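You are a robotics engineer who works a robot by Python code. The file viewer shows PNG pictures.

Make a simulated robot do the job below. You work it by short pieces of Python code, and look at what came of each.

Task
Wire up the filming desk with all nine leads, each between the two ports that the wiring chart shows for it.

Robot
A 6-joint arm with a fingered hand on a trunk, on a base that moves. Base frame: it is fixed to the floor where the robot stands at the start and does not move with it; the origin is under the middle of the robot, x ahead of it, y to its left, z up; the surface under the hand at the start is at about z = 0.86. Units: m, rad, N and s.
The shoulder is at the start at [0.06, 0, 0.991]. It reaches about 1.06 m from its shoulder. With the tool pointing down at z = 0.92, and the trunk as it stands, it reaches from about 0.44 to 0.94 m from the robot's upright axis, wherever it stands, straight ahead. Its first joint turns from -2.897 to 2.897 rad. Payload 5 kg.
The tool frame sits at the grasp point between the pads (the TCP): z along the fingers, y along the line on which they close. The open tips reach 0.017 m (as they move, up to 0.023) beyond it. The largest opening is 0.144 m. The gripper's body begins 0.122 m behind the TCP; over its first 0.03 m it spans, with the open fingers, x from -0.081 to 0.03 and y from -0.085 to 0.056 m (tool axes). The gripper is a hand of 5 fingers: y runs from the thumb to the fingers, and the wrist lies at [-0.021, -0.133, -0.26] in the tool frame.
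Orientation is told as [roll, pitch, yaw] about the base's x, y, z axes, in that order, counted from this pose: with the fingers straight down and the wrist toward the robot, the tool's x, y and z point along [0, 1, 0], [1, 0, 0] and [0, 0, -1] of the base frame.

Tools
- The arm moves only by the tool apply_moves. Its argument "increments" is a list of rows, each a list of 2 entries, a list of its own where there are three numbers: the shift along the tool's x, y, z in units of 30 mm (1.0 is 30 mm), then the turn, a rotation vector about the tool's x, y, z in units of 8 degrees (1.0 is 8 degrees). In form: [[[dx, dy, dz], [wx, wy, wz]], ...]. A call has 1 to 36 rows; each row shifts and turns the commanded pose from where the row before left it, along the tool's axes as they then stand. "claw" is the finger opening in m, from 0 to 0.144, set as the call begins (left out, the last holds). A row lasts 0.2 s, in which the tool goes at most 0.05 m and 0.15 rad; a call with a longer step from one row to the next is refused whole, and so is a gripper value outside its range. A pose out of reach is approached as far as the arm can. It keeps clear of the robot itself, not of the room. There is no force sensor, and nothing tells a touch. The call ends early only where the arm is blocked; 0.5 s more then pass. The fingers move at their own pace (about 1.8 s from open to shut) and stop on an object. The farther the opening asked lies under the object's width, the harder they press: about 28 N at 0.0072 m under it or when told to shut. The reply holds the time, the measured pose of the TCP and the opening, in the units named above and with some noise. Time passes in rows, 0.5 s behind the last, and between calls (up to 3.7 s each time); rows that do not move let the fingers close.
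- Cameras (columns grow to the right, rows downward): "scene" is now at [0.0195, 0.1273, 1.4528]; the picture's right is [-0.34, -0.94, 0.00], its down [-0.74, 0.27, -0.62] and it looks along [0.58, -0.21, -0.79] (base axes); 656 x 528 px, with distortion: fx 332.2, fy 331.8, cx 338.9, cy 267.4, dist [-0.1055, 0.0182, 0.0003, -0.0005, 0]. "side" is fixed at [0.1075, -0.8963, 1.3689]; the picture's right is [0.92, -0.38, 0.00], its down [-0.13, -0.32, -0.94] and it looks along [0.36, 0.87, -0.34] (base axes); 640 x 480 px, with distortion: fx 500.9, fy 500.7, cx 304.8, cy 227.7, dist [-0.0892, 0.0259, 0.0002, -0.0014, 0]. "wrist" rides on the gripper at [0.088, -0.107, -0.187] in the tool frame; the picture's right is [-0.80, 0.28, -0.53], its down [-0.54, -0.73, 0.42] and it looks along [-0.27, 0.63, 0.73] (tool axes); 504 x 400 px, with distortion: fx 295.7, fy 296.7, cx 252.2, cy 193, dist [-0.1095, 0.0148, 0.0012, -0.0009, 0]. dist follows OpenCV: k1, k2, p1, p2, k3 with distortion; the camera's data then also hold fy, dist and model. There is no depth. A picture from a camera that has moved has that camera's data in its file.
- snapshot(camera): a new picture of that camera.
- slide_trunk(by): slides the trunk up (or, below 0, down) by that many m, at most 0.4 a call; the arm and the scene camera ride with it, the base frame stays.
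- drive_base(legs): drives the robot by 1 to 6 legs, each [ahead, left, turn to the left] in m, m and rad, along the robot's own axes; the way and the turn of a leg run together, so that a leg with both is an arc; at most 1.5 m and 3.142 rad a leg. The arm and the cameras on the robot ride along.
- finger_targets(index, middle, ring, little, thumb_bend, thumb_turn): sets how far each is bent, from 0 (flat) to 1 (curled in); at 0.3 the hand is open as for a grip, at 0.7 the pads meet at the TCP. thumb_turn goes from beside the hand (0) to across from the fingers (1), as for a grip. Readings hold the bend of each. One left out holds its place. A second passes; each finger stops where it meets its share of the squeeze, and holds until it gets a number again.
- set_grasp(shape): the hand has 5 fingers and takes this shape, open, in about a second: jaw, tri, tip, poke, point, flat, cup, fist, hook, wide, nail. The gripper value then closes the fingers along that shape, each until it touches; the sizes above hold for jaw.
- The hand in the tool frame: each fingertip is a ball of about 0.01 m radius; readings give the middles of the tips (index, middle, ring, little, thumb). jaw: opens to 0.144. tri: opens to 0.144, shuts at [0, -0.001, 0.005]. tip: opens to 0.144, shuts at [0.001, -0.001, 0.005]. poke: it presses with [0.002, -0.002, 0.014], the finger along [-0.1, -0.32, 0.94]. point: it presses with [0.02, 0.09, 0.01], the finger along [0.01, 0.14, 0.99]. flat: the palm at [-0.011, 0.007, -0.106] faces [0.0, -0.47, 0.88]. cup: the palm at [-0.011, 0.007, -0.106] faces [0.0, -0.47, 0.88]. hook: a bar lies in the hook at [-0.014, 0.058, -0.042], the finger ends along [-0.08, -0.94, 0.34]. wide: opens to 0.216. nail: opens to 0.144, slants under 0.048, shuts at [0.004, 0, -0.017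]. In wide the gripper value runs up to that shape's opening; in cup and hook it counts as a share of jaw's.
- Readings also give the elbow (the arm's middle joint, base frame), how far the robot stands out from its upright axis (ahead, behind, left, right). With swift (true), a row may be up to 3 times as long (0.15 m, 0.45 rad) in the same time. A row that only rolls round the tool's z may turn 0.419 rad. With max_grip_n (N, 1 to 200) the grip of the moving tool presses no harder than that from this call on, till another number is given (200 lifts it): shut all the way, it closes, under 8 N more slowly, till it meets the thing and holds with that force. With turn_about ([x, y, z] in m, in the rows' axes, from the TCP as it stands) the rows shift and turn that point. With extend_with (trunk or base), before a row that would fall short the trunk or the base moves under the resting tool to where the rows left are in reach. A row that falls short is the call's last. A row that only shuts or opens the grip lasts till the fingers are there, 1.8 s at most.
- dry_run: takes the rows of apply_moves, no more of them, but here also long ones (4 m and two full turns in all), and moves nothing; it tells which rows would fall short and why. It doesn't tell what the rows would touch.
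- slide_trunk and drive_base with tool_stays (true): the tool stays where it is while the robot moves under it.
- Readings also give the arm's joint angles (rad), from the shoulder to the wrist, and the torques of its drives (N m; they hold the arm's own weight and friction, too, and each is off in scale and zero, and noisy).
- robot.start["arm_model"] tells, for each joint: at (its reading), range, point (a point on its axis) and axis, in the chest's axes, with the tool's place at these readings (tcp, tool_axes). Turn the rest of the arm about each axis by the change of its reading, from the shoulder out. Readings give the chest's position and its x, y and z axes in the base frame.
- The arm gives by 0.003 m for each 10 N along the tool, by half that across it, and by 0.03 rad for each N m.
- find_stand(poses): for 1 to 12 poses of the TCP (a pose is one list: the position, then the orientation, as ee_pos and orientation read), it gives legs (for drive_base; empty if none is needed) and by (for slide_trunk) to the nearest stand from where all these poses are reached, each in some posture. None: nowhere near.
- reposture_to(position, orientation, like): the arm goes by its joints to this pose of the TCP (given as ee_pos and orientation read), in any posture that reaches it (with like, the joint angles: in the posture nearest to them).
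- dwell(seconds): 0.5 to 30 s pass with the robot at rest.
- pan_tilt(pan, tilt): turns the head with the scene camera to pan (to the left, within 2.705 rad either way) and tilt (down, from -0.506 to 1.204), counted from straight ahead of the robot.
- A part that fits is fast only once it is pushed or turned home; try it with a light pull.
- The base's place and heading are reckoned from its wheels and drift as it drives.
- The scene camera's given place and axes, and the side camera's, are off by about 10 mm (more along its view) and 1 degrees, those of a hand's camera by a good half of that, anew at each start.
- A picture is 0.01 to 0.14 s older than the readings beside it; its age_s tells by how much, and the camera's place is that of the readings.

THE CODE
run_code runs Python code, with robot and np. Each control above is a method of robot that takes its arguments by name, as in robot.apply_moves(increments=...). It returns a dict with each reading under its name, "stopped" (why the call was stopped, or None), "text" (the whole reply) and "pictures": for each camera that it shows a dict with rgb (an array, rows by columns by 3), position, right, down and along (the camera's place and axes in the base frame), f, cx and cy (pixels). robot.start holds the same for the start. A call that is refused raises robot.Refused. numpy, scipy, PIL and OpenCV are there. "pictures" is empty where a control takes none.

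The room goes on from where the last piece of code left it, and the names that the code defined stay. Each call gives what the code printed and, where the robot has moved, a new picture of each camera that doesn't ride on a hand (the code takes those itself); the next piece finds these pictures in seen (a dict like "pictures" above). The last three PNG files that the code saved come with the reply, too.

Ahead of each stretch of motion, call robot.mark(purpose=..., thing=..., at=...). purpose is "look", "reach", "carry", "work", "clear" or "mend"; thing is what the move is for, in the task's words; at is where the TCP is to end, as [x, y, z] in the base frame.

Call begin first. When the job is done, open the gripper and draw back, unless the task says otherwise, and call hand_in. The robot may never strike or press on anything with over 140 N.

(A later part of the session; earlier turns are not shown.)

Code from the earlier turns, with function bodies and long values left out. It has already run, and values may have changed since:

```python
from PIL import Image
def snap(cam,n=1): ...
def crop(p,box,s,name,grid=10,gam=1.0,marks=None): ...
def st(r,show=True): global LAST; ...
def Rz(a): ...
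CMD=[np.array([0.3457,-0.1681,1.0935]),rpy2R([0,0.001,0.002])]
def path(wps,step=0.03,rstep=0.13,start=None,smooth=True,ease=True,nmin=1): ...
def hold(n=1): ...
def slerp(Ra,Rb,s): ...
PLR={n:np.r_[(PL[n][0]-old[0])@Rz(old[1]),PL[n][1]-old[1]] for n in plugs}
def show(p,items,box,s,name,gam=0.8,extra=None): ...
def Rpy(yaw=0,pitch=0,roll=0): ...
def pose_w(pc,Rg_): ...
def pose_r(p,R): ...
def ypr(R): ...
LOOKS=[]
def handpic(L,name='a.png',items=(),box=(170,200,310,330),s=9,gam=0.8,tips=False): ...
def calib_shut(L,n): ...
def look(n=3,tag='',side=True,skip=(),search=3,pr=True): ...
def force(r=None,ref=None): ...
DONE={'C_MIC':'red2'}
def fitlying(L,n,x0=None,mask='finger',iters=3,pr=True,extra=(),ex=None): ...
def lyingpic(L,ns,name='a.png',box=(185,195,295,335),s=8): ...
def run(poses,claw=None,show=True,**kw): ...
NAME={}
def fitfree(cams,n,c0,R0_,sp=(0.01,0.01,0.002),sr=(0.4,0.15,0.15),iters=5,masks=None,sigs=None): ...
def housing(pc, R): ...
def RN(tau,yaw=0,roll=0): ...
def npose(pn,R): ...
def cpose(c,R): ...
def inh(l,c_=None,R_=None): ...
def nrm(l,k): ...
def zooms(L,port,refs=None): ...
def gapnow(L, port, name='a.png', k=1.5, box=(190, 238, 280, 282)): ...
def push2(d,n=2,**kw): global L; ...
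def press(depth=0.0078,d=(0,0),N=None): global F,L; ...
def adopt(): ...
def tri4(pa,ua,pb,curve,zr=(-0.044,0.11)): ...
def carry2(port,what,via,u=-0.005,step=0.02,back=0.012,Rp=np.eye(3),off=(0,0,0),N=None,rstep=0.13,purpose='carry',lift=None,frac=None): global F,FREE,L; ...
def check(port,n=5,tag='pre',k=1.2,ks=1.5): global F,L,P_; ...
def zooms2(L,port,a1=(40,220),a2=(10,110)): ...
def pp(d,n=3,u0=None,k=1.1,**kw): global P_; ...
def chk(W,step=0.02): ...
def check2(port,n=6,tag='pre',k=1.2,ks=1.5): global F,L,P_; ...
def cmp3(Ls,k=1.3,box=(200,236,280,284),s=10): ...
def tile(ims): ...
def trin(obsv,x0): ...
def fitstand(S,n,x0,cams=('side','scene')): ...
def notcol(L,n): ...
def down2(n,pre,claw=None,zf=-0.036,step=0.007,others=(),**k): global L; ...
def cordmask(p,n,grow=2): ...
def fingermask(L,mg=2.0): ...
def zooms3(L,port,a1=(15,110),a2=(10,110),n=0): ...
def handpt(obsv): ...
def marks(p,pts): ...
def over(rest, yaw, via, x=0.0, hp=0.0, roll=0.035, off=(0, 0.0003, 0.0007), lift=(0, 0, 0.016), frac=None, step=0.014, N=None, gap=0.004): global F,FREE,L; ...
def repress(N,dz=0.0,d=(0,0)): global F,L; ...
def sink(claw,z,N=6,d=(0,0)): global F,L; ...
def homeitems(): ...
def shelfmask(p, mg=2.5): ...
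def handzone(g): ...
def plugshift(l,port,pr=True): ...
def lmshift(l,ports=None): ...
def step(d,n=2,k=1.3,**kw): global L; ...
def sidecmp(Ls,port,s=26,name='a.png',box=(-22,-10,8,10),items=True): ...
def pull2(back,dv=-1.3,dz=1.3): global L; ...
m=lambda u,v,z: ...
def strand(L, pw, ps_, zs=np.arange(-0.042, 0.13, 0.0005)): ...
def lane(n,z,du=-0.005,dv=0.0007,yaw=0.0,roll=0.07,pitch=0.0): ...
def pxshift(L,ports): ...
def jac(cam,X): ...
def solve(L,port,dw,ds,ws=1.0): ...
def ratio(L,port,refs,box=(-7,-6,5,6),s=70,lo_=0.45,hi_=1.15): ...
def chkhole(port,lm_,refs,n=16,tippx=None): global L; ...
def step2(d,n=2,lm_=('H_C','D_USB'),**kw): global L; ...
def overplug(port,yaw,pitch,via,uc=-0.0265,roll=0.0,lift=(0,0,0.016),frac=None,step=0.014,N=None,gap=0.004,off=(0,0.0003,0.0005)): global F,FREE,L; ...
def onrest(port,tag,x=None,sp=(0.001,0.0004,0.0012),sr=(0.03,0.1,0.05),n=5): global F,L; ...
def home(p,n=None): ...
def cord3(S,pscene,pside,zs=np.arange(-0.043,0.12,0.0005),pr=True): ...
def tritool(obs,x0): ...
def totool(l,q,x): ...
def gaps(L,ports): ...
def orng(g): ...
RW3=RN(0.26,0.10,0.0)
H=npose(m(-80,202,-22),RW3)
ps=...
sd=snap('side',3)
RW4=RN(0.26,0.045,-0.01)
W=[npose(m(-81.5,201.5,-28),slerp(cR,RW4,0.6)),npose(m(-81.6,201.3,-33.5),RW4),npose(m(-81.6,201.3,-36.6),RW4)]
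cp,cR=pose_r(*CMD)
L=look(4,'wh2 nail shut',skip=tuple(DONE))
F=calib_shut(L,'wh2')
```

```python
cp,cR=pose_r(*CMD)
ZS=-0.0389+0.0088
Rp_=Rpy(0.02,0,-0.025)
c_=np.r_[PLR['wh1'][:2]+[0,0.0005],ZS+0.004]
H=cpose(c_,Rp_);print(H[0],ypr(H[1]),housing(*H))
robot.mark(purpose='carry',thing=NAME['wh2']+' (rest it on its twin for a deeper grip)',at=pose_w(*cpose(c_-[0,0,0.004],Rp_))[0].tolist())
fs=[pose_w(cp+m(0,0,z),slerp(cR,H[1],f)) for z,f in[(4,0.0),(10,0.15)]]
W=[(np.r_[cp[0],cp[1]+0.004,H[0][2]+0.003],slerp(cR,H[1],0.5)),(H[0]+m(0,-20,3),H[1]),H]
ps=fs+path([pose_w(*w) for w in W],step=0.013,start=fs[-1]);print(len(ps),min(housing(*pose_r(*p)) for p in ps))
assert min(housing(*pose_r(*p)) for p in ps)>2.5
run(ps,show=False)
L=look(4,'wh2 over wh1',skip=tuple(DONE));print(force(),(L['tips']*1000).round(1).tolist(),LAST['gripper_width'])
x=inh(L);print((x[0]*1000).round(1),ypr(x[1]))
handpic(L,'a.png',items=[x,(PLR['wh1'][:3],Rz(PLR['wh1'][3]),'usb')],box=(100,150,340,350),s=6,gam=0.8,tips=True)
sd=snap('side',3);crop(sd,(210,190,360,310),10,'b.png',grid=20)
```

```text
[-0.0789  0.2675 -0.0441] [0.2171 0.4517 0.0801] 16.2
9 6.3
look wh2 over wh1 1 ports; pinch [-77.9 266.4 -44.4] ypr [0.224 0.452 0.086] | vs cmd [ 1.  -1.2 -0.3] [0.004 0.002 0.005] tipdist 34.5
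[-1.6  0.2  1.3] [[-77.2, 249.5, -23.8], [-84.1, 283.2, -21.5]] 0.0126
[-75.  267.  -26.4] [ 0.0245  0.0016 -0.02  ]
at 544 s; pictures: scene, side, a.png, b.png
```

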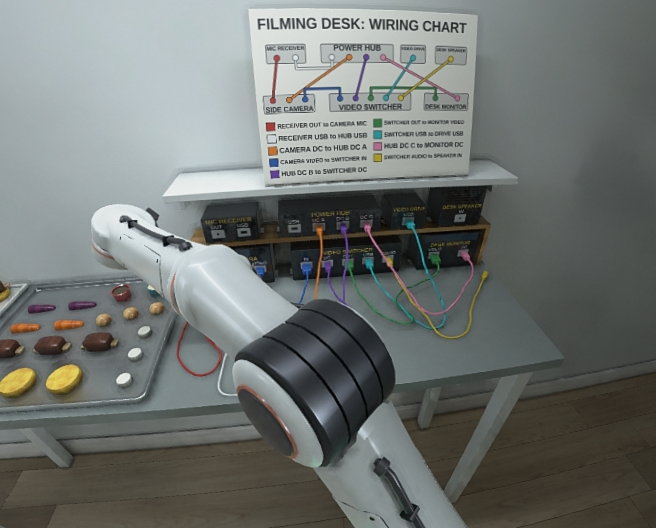

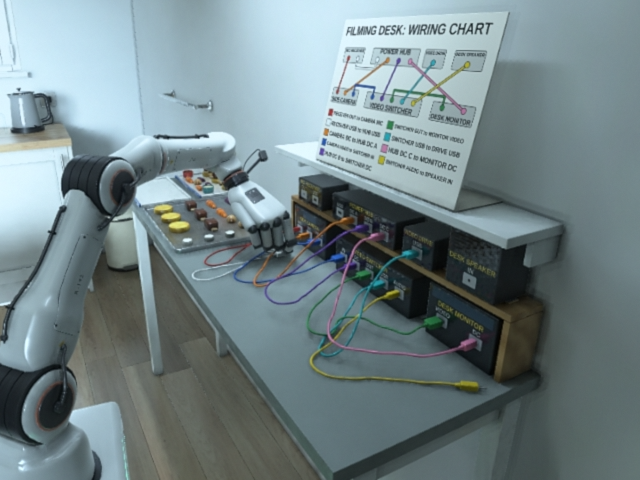

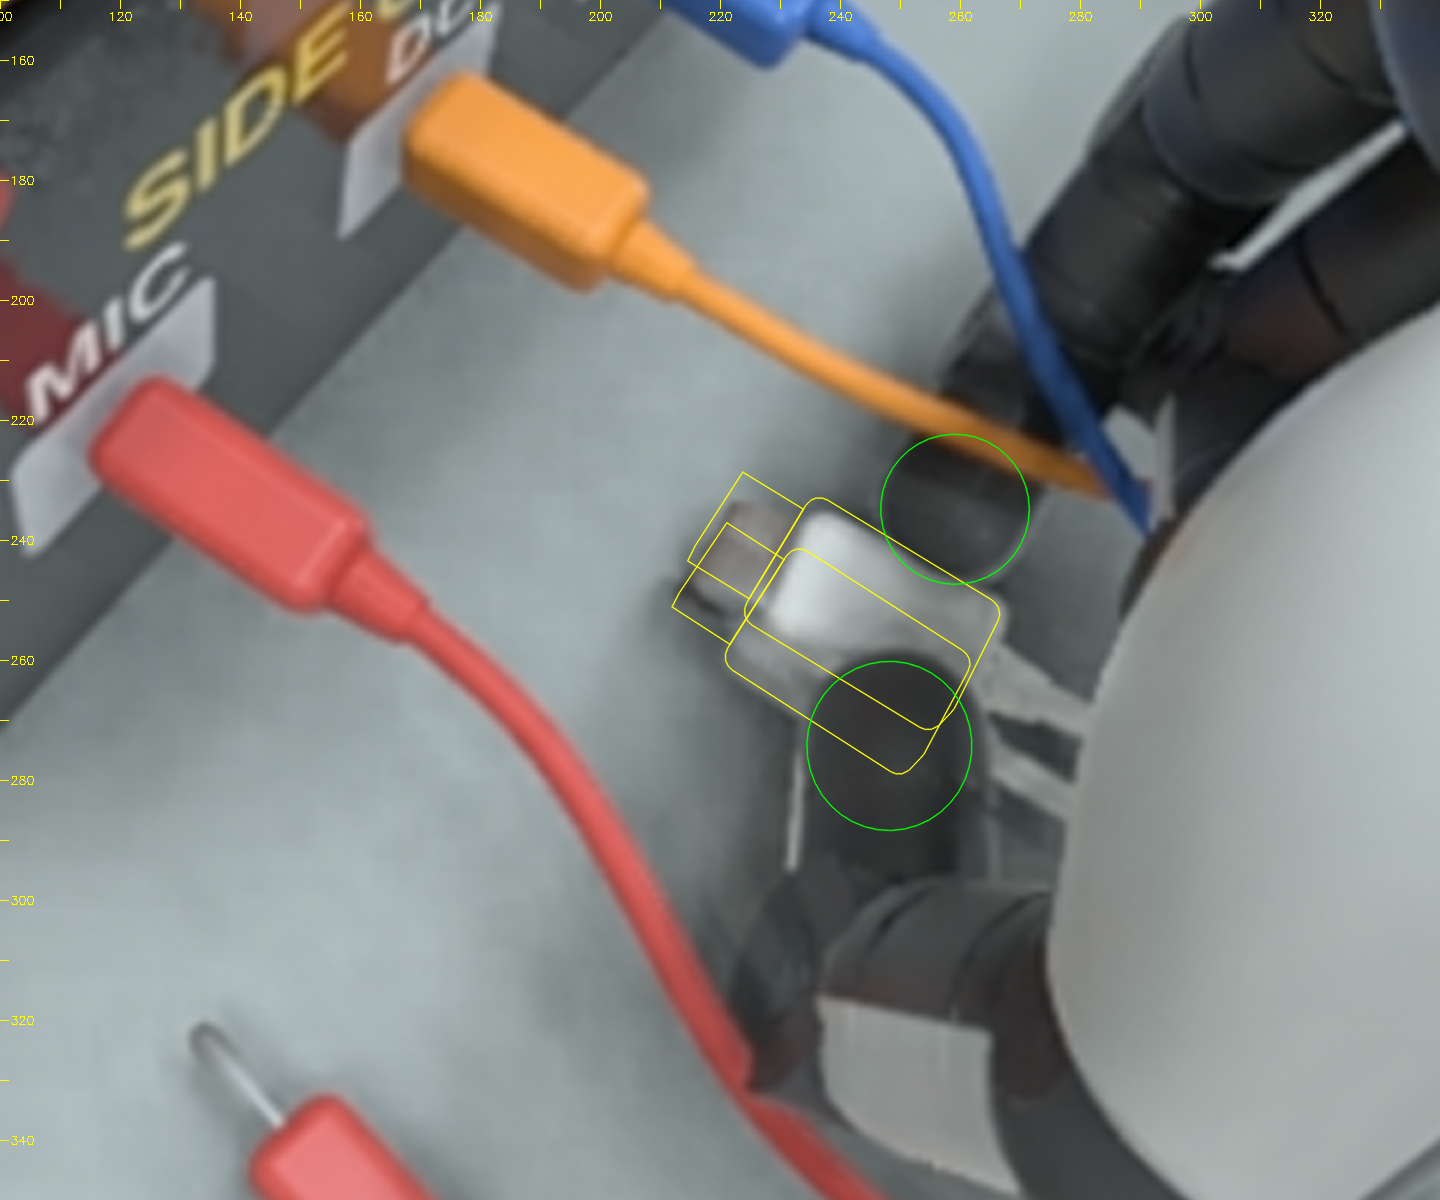

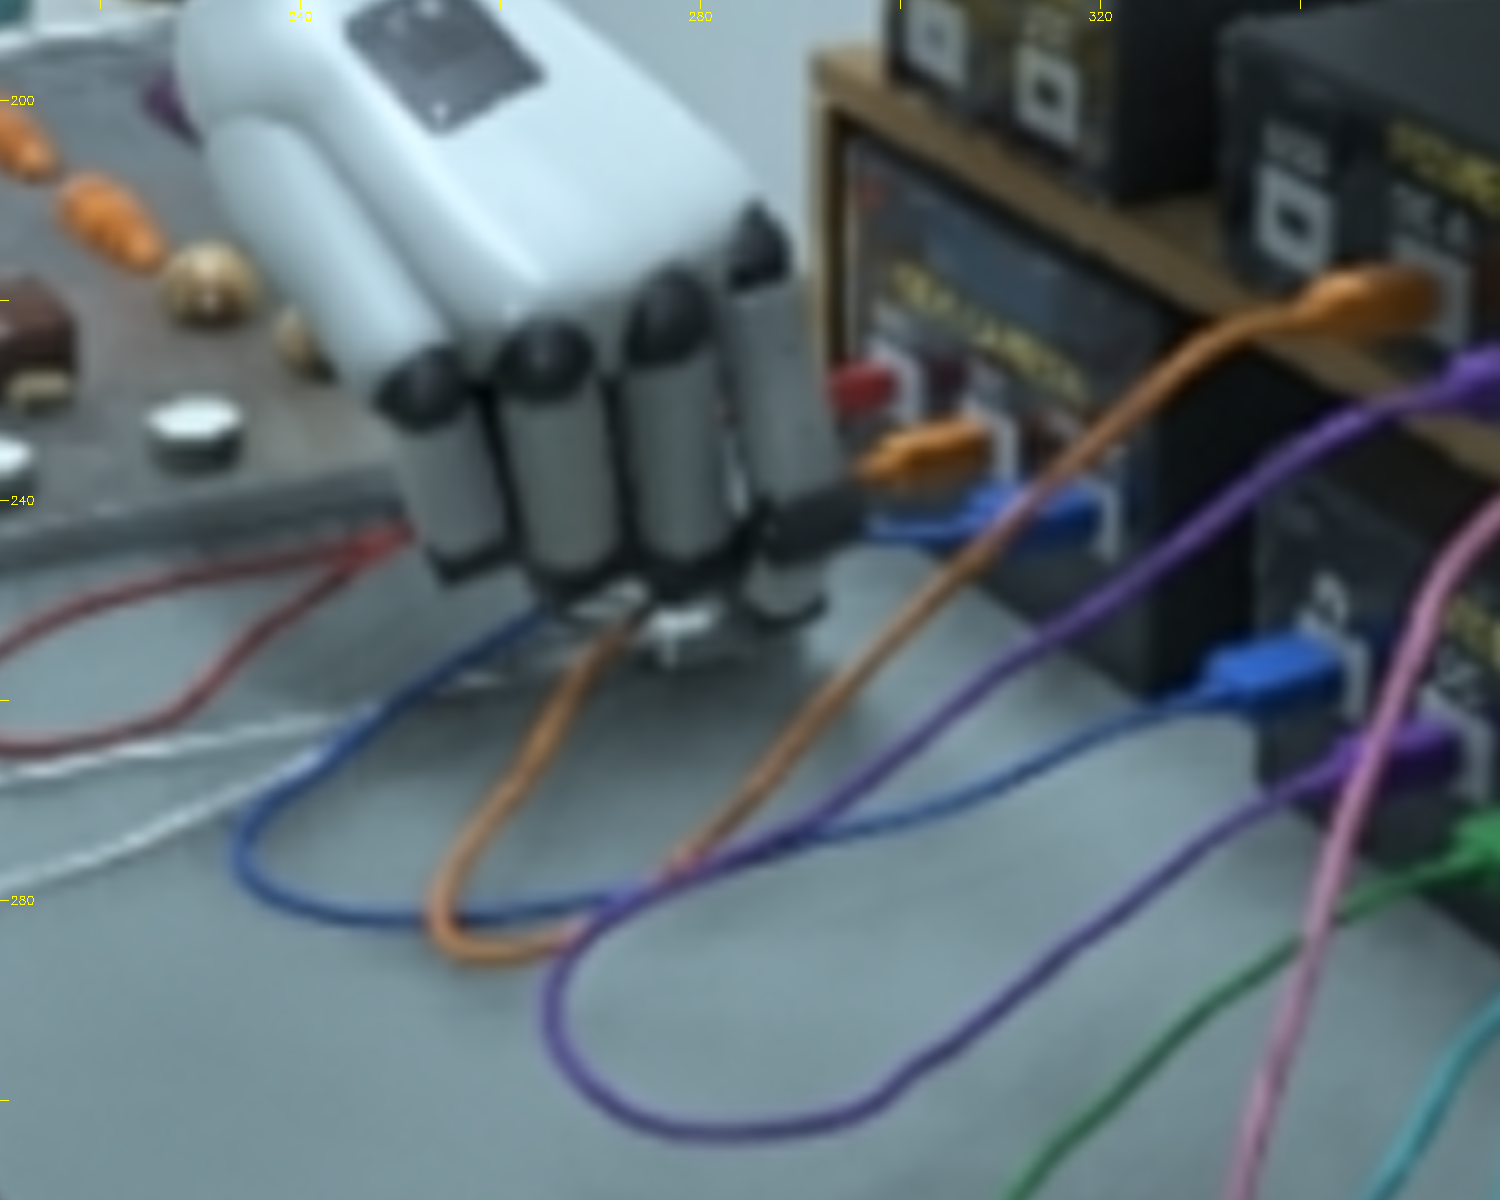

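```python
L=look(8,'wh2 over wh1',skip=tuple(DONE));x=inh(L)
box=(205,222,285,292)
o=[show(nrm(L,1.0),it,box,11,None,0.9) for it in([],[x],[(PLR['wh1'][:3],Rz(PLR['wh1'][3]),'usb')])]
Image.fromarray(np.hstack(o[:2])).save('a.png');Image.fromarray(o[2]).save('b.png')
print(pxshift(L,('C_MIC','C_DC')))
print(gaps(L,('C_MIC','C_DC')))
```

```text
look wh2 over wh1 1 ports; pinch [-77.9 266.4 -44.4] ypr [0.224 0.452 0.086] | vs cmd [ 1.  -1.2 -0.3] [0.004 0.002 0.005] tipdist 34.5
C_MIC [-0.97  0.29]
C_DC [ 0.33 -0.63]
[[-0.971   0.2928]
 [ 0.3282 -0.6306]]
in port C_MIC gap mm -1.04 ypr [ 0.099 -0.254 -0.384] off [-0.2 -0.7] cost 178.6
in port C_DC gap mm -0.39 ypr [ 0.078 -0.079 -0.158] off [-0.5 -0.4] cost 198.4
{'C_MIC': np.float64(-0.001036169457346411), 'C_DC': np.float64(-0.0003914191081504273)}
at 544 s; pictures: a.png, b.png
```

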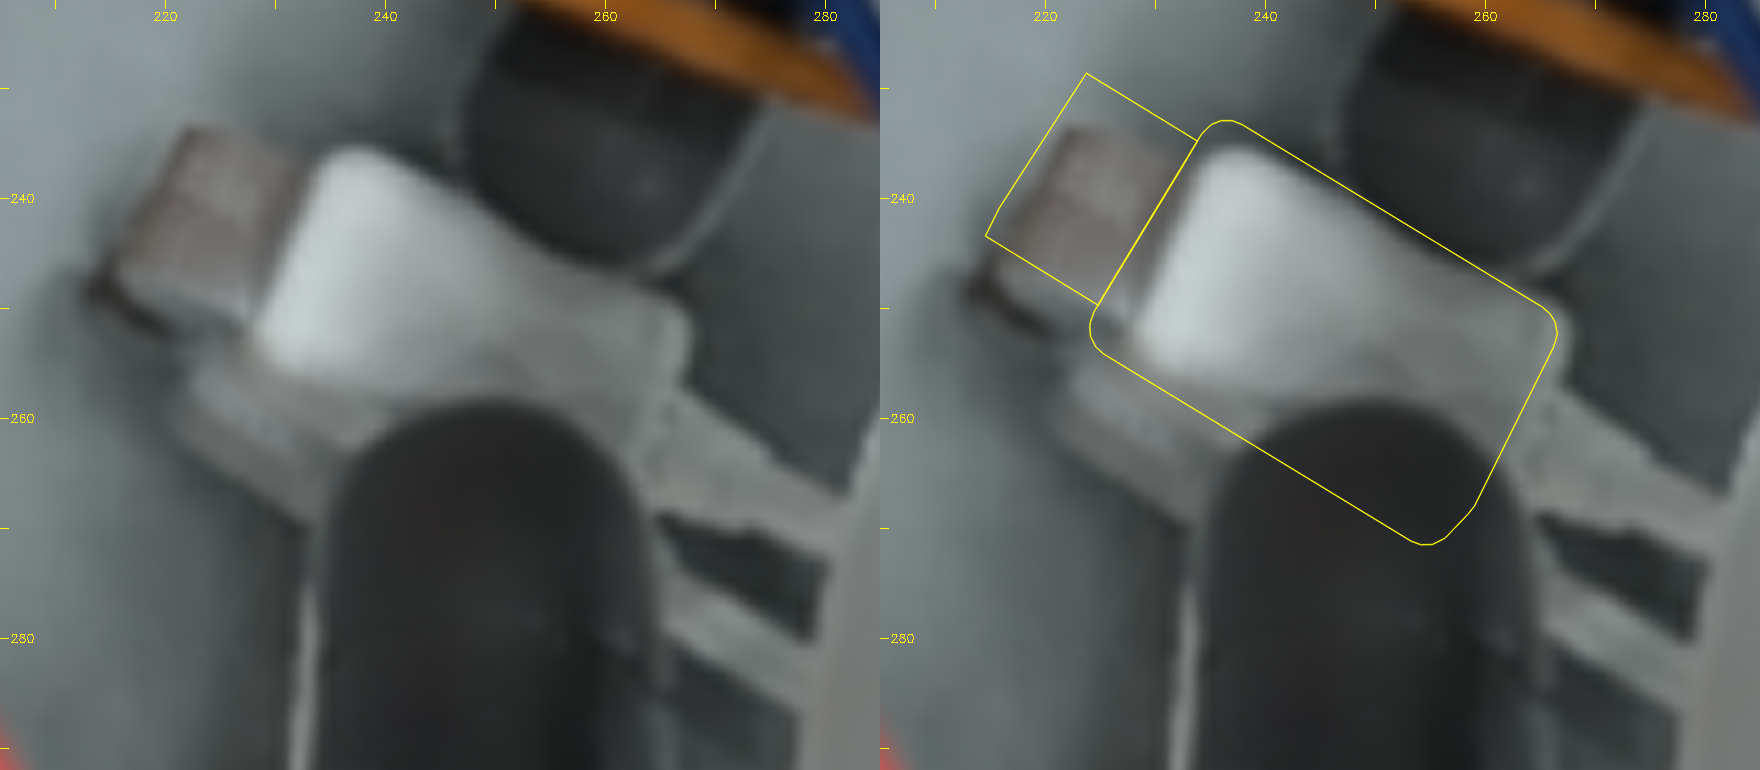

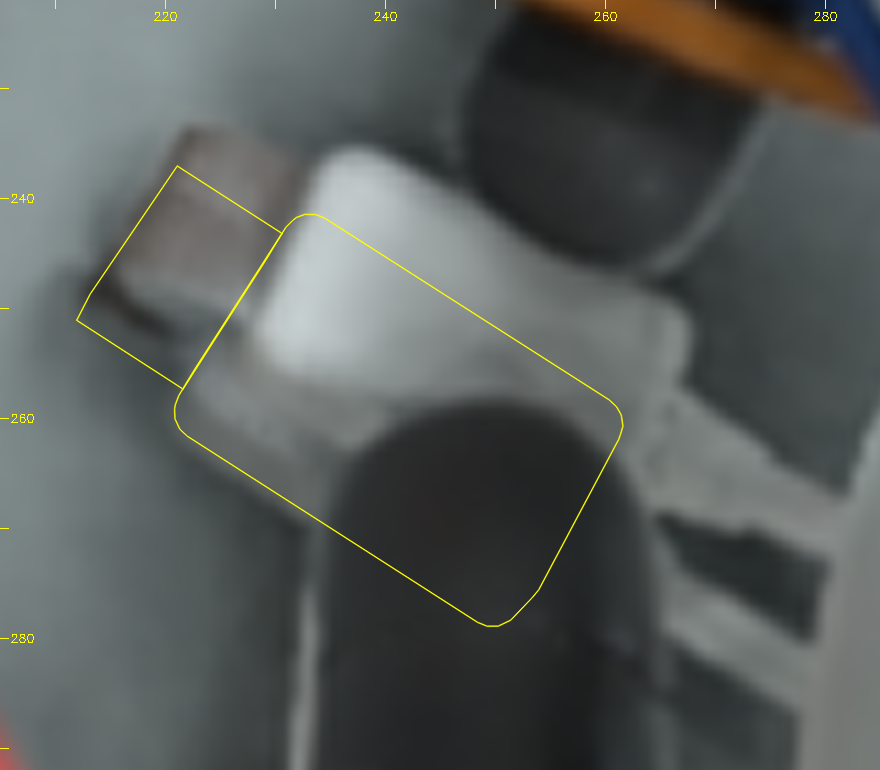

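```python
cp,cR=pose_r(*CMD)
run([pose_w(cp+m(-1,0.8,-2.2),cR),pose_w(cp+m(-1.2,0.8,-3.9),cR)],show=False)
L=look(4,'wh2 on wh1',skip=tuple(DONE));print(force(),(L['tips']*1000).round(1).tolist(),LAST['gripper_width'])
x=inh(L);print((x[0]*1000).round(1),ypr(x[1]))
o=[show(nrm(L,1.0),it,(205,222,285,292),10,None,0.9) for it in([],[x,(PLR['wh1'][:3],Rz(PLR['wh1'][3]),'usb')])]
Image.fromarray(np.hstack(o[:2])).save('a.png')
```

```text
look wh2 on wh1 1 ports; pinch [-80.3 269.  -46.9] ypr [0.225 0.452 0.088] | vs cmd [-0.2  0.7  1.1] [0.004 0.002 0.007] tipdist 35.1
[-3.1  0.1  1.4] [[-79.7, 252.1, -26.4], [-86.6, 286.3, -22.6]] 0.0126
[-77.5 269.7 -28.9] [ 0.0241  0.0019 -0.0181]
at 544 s; pictures: scene, side, a.png
```

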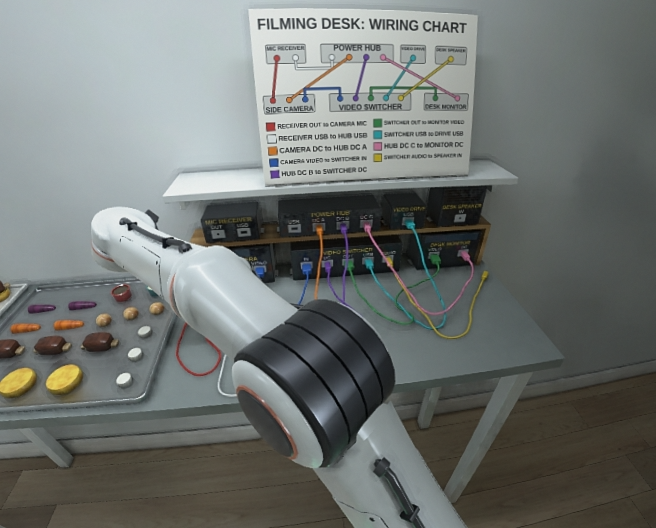

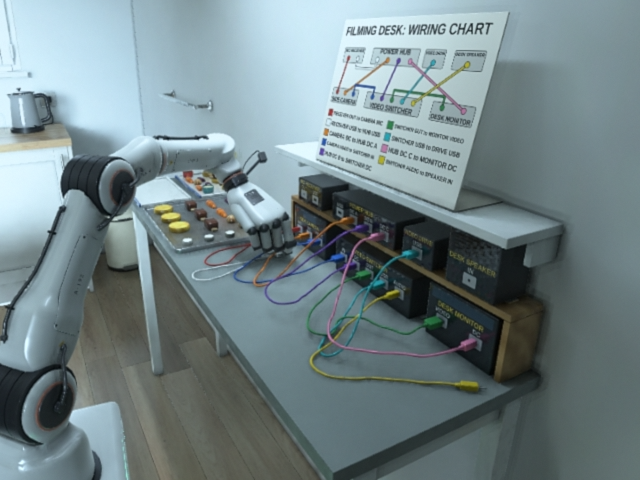

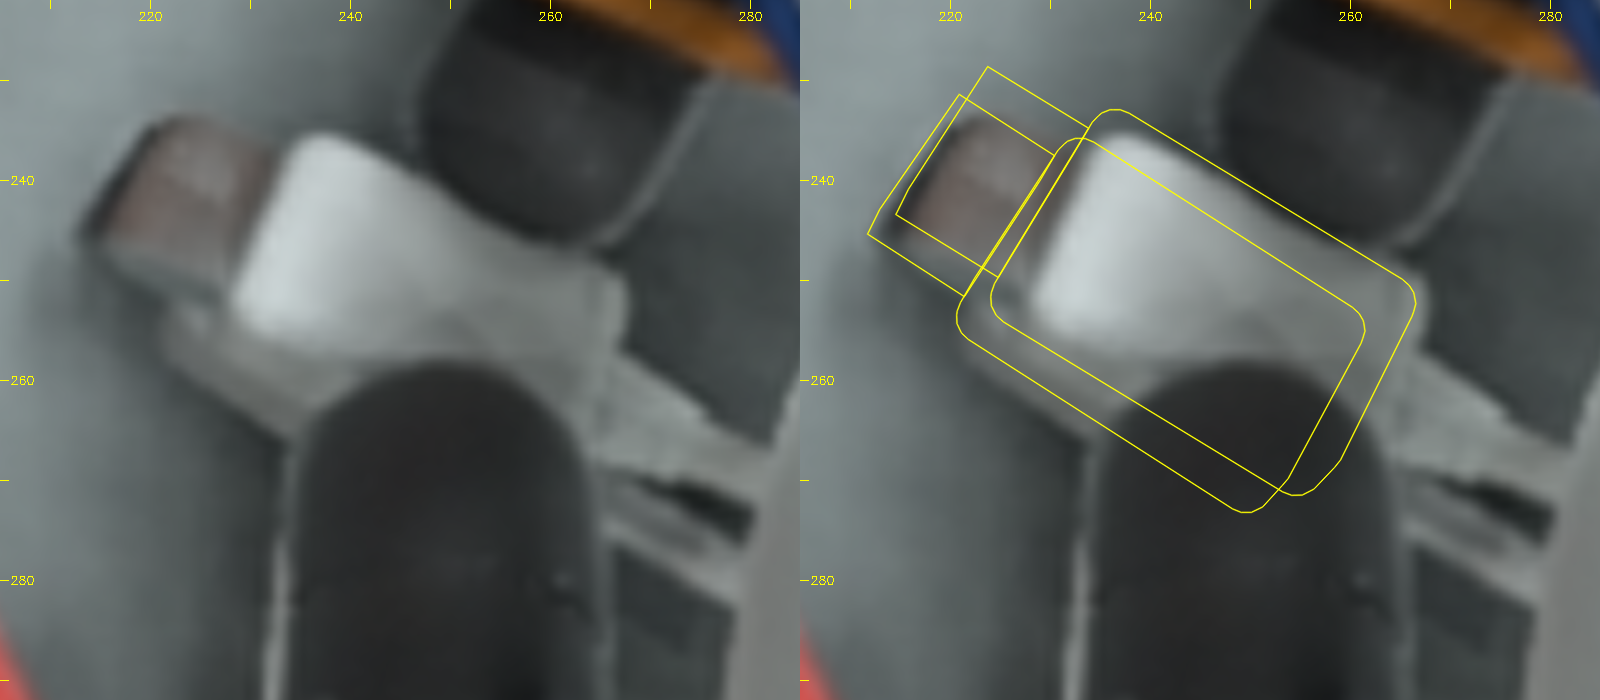

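```python
cp,cR=pose_r(*CMD)
run([pose_w(cp+m(0,-0.8,-1.4),cR)],show=False)
robot.mark(purpose='clear',thing='let go of '+NAME['wh2']+' on its twin',at=pose_w(cp+m(0,-0.8,-1.4),cR)[0].tolist())
run(hold(1),claw=0.026,max_grip_n=20,show=False)
L=look(6,'wh2 let go',skip=tuple(DONE));print(force(),(L['tips']*1000).round(1).tolist(),LAST['gripper_width'])
c2,R2=fitfree([L['cam']],'wh2',np.r_[-0.077,0.269,ZS],Rz(0.08),masks=[fingermask(L,1.0)])
o=[show(nrm(L,1.0),it,(205,222,285,292),10,None,0.9) for it in([],[(c2,R2,'usb'),(PLR['wh1'][:3],Rz(PLR['wh1'][3]),'usb')])]
Image.fromarray(np.hstack(o[:2])).save('a.png')
```

```text
look wh2 let go 0 ports; pinch [-79.2 266.9 -48.1] ypr [0.223 0.452 0.086] | vs cmd [ 0.9 -0.7  1.3] [0.003 0.001 0.005] tipdist 50.3
[-2.2 -0.5  2.1] [[-77.6, 241.9, -27.7], [-86.6, 291.2, -24.6]] 0.0279
wh2 c [-77.6 273.5 -21.9] ypr [ 0.003 -0.047  0.083] sd [0.12 0.36 0.62 0.01 0.02 0.02] cost/n 12.9
at 546 s; pictures: scene, side, a.png
```

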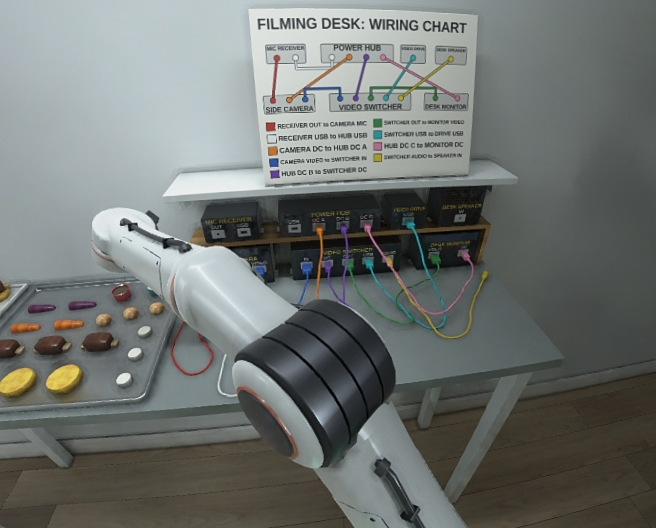

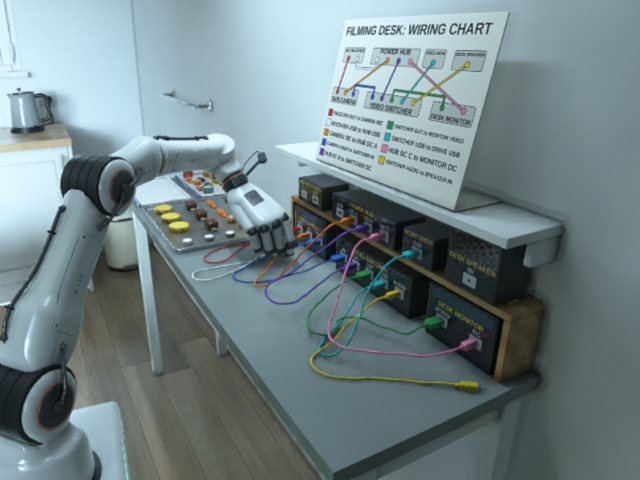

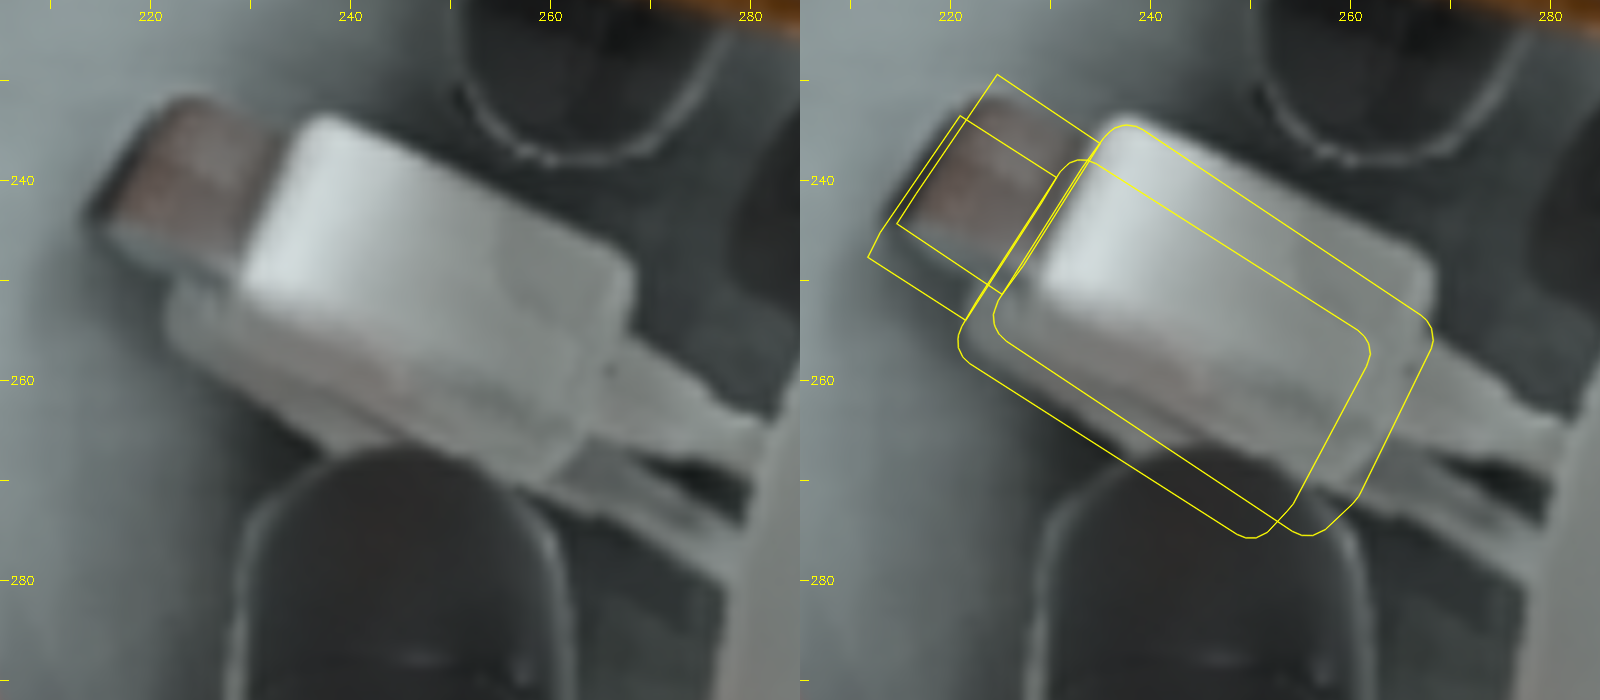

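```python
cp,cR=pose_r(*CMD)
RT=Rpy(0.12,-0.035,0.05)
Rm=slerp(cR,RT,0.45)
robot.mark(purpose='clear',thing='draw back from '+NAME['wh2']+' to change the grip',at=pose_w(m(-84,234,16),Rm)[0].tolist())
W=[(cp+m(0,0,8),cR),(cp+m(-1,-8,16),cR),(cp+m(-2,-24,20),cR),(cp+m(-2,-37,24),cR),(cp+m(-2,-38,38),cR),(cp+m(-3,-36,54),slerp(cR,Rm,0.5)),(m(-84,234,16),Rm)]
print([housing(*w) for w in W])
assert min(housing(*w) for w in W)>3
run([pose_w(*w) for w in W],claw=0.046,show=False)
L=look(4,'wh2 risen',skip=tuple(DONE));print(force(),(L['tips']*1000).round(1).tolist(),LAST['gripper_width'])
handpic(L,'a.png',items=[(np.r_[-0.077,0.268,ZS],Rz(0.13),'usb')],box=(100,150,340,390),s=5,gam=0.8,tips=True)
sd=snap('side',3);crop(sd,(210,190,360,310),10,'b.png',grid=20)
```

```text
[np.float64(17.0), np.float64(17.7), np.float64(18.5), np.float64(18.4), np.float64(18.2), np.float64(41.5), np.float64(65.8)]
look wh2 risen 2 ports; pinch [-81.5 232.5  16.4] ypr [0.17  0.235 0.06 ] | vs cmd [ 2.5 -1.5  0.4] [-0.     0.002 -0.001] tipdist 68.0
[ 0.  -0.5 -0.4] [[-84.9, 198.5, 36.2], [-94.9, 265.7, 37.3]] 0.0436
at 549 s; pictures: scene, side, a.png, b.png
```

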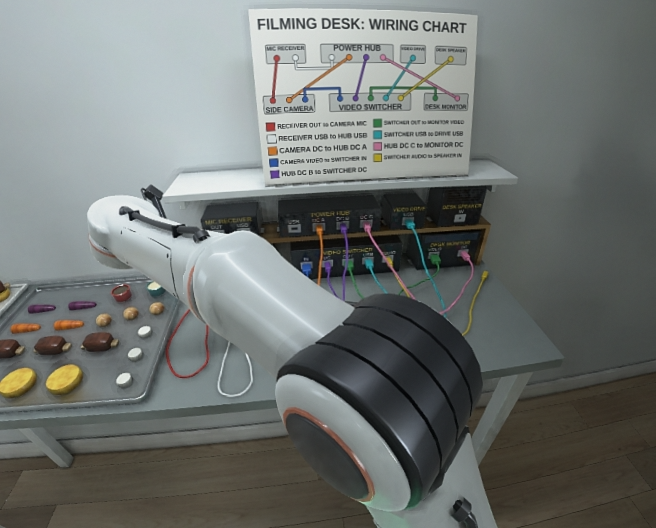

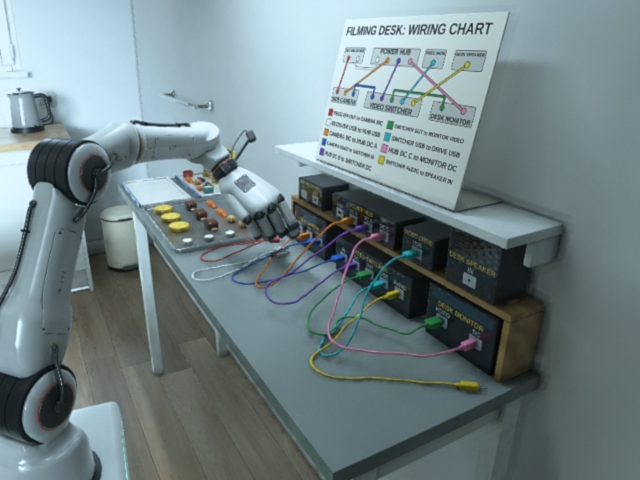

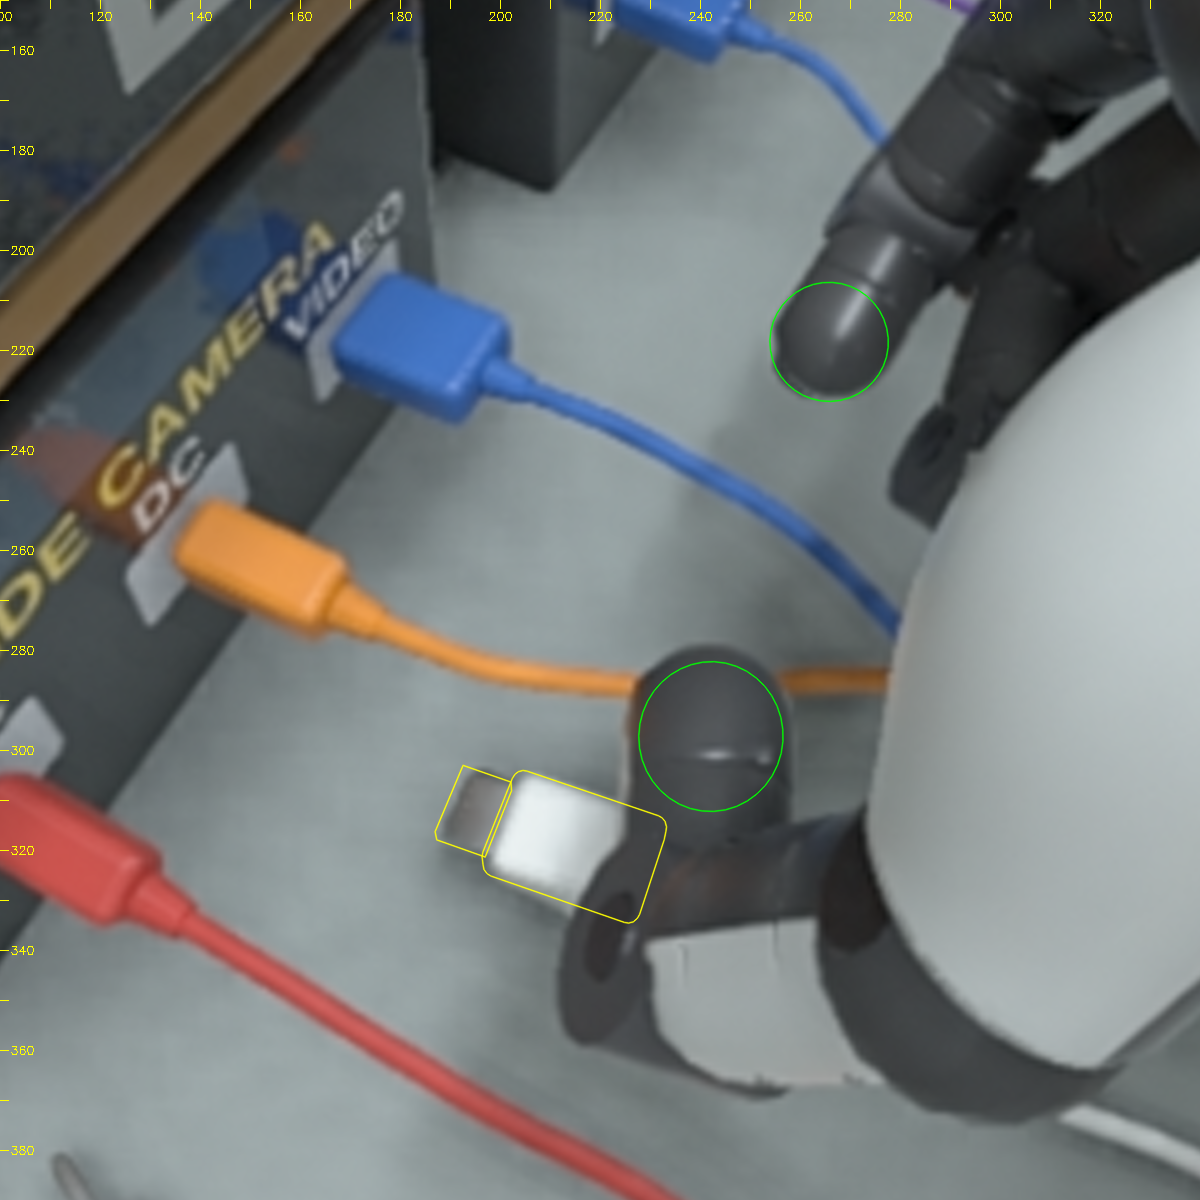

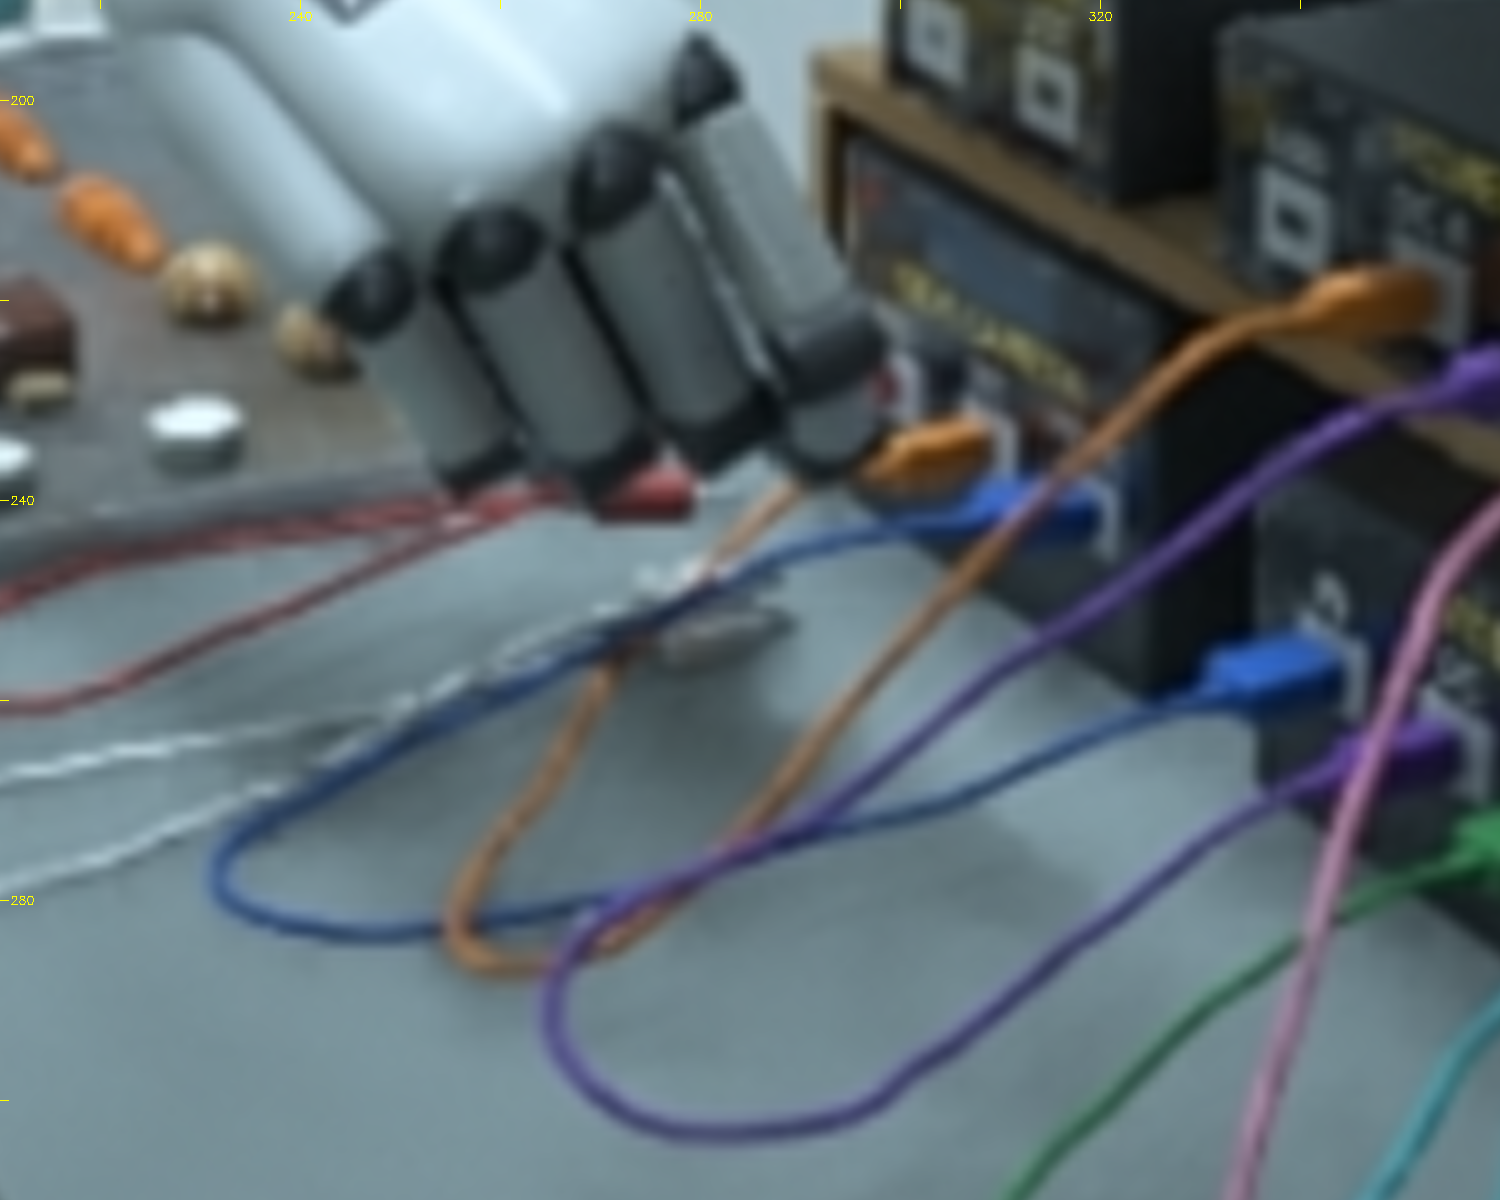

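```python
robot.mark(purpose='reach',thing=NAME['wh2'],at=pose_w(m(-82,268,-30),RT)[0].tolist())
st(robot.set_grasp(shape='tip'),False)
L=look(6,'wh2 tip wide',skip=tuple(DONE));print(force(),(L['tips']*1000).round(1).tolist(),LAST['gripper_width'])
c2,R2=fitfree([L['cam']],'wh2',np.r_[-0.077,0.268,ZS],Rz(0.13),sp=(0.01,0.01,0.0002),sr=(0.3,0.01,0.01))
o=[show(nrm(L,1.0),it,(175,285,255,355),10,None,0.9) for it in([],[(c2,R2,'usb'),(PLR['wh1'][:3],Rz(PLR['wh1'][3]),'usb')])]
Image.fromarray(np.hstack(o[:2])).save('a.png')
handpic(L,'b.png',items=[(c2,R2,'usb')],box=(60,130,400,400),s=4.5,gam=0.8,tips=True)
print(gaps(L,('C_MIC','C_DC','C_VID')))
```

```text
look wh2 tip wide 3 ports; pinch [-81.6 232.3  16.4] ypr [0.17  0.236 0.059] | vs cmd [ 2.4 -1.7  0.4] [-0.     0.002 -0.001] tipdist 161.7
[-0.1 -0.4 -0. ] [[-72.0, 151.4, 18.7], [-90.9, 312.0, 17.7]] 0.1321
wh2 c [-78.9 268.  -30. ] ypr [0.144 0.    0.003] sd [0.06 0.07 0.2  0.01 0.01 0.01] cost/n 10.4
in port C_MIC gap mm 0.46 ypr [-0.002  0.046 -0.023] off [ 0.7 -0.4] cost 85.6
in port C_DC gap mm 0.18 ypr [ 0.045 -0.021 -0.128] off [ 0.2 -0.3] cost 77.0
in port C_VID gap mm -0.01 ypr [0.033 0.044 0.013] off [ 0.1 -0.3] cost 49.4
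{'C_MIC': np.float64(0.00046398148474105196), 'C_DC': np.float64(0.0001776754983660246), 'C_VID': np.float64(-1.3914507403618036e-05)}
at 550 s; pictures: scene, side, a.png, b.png
```

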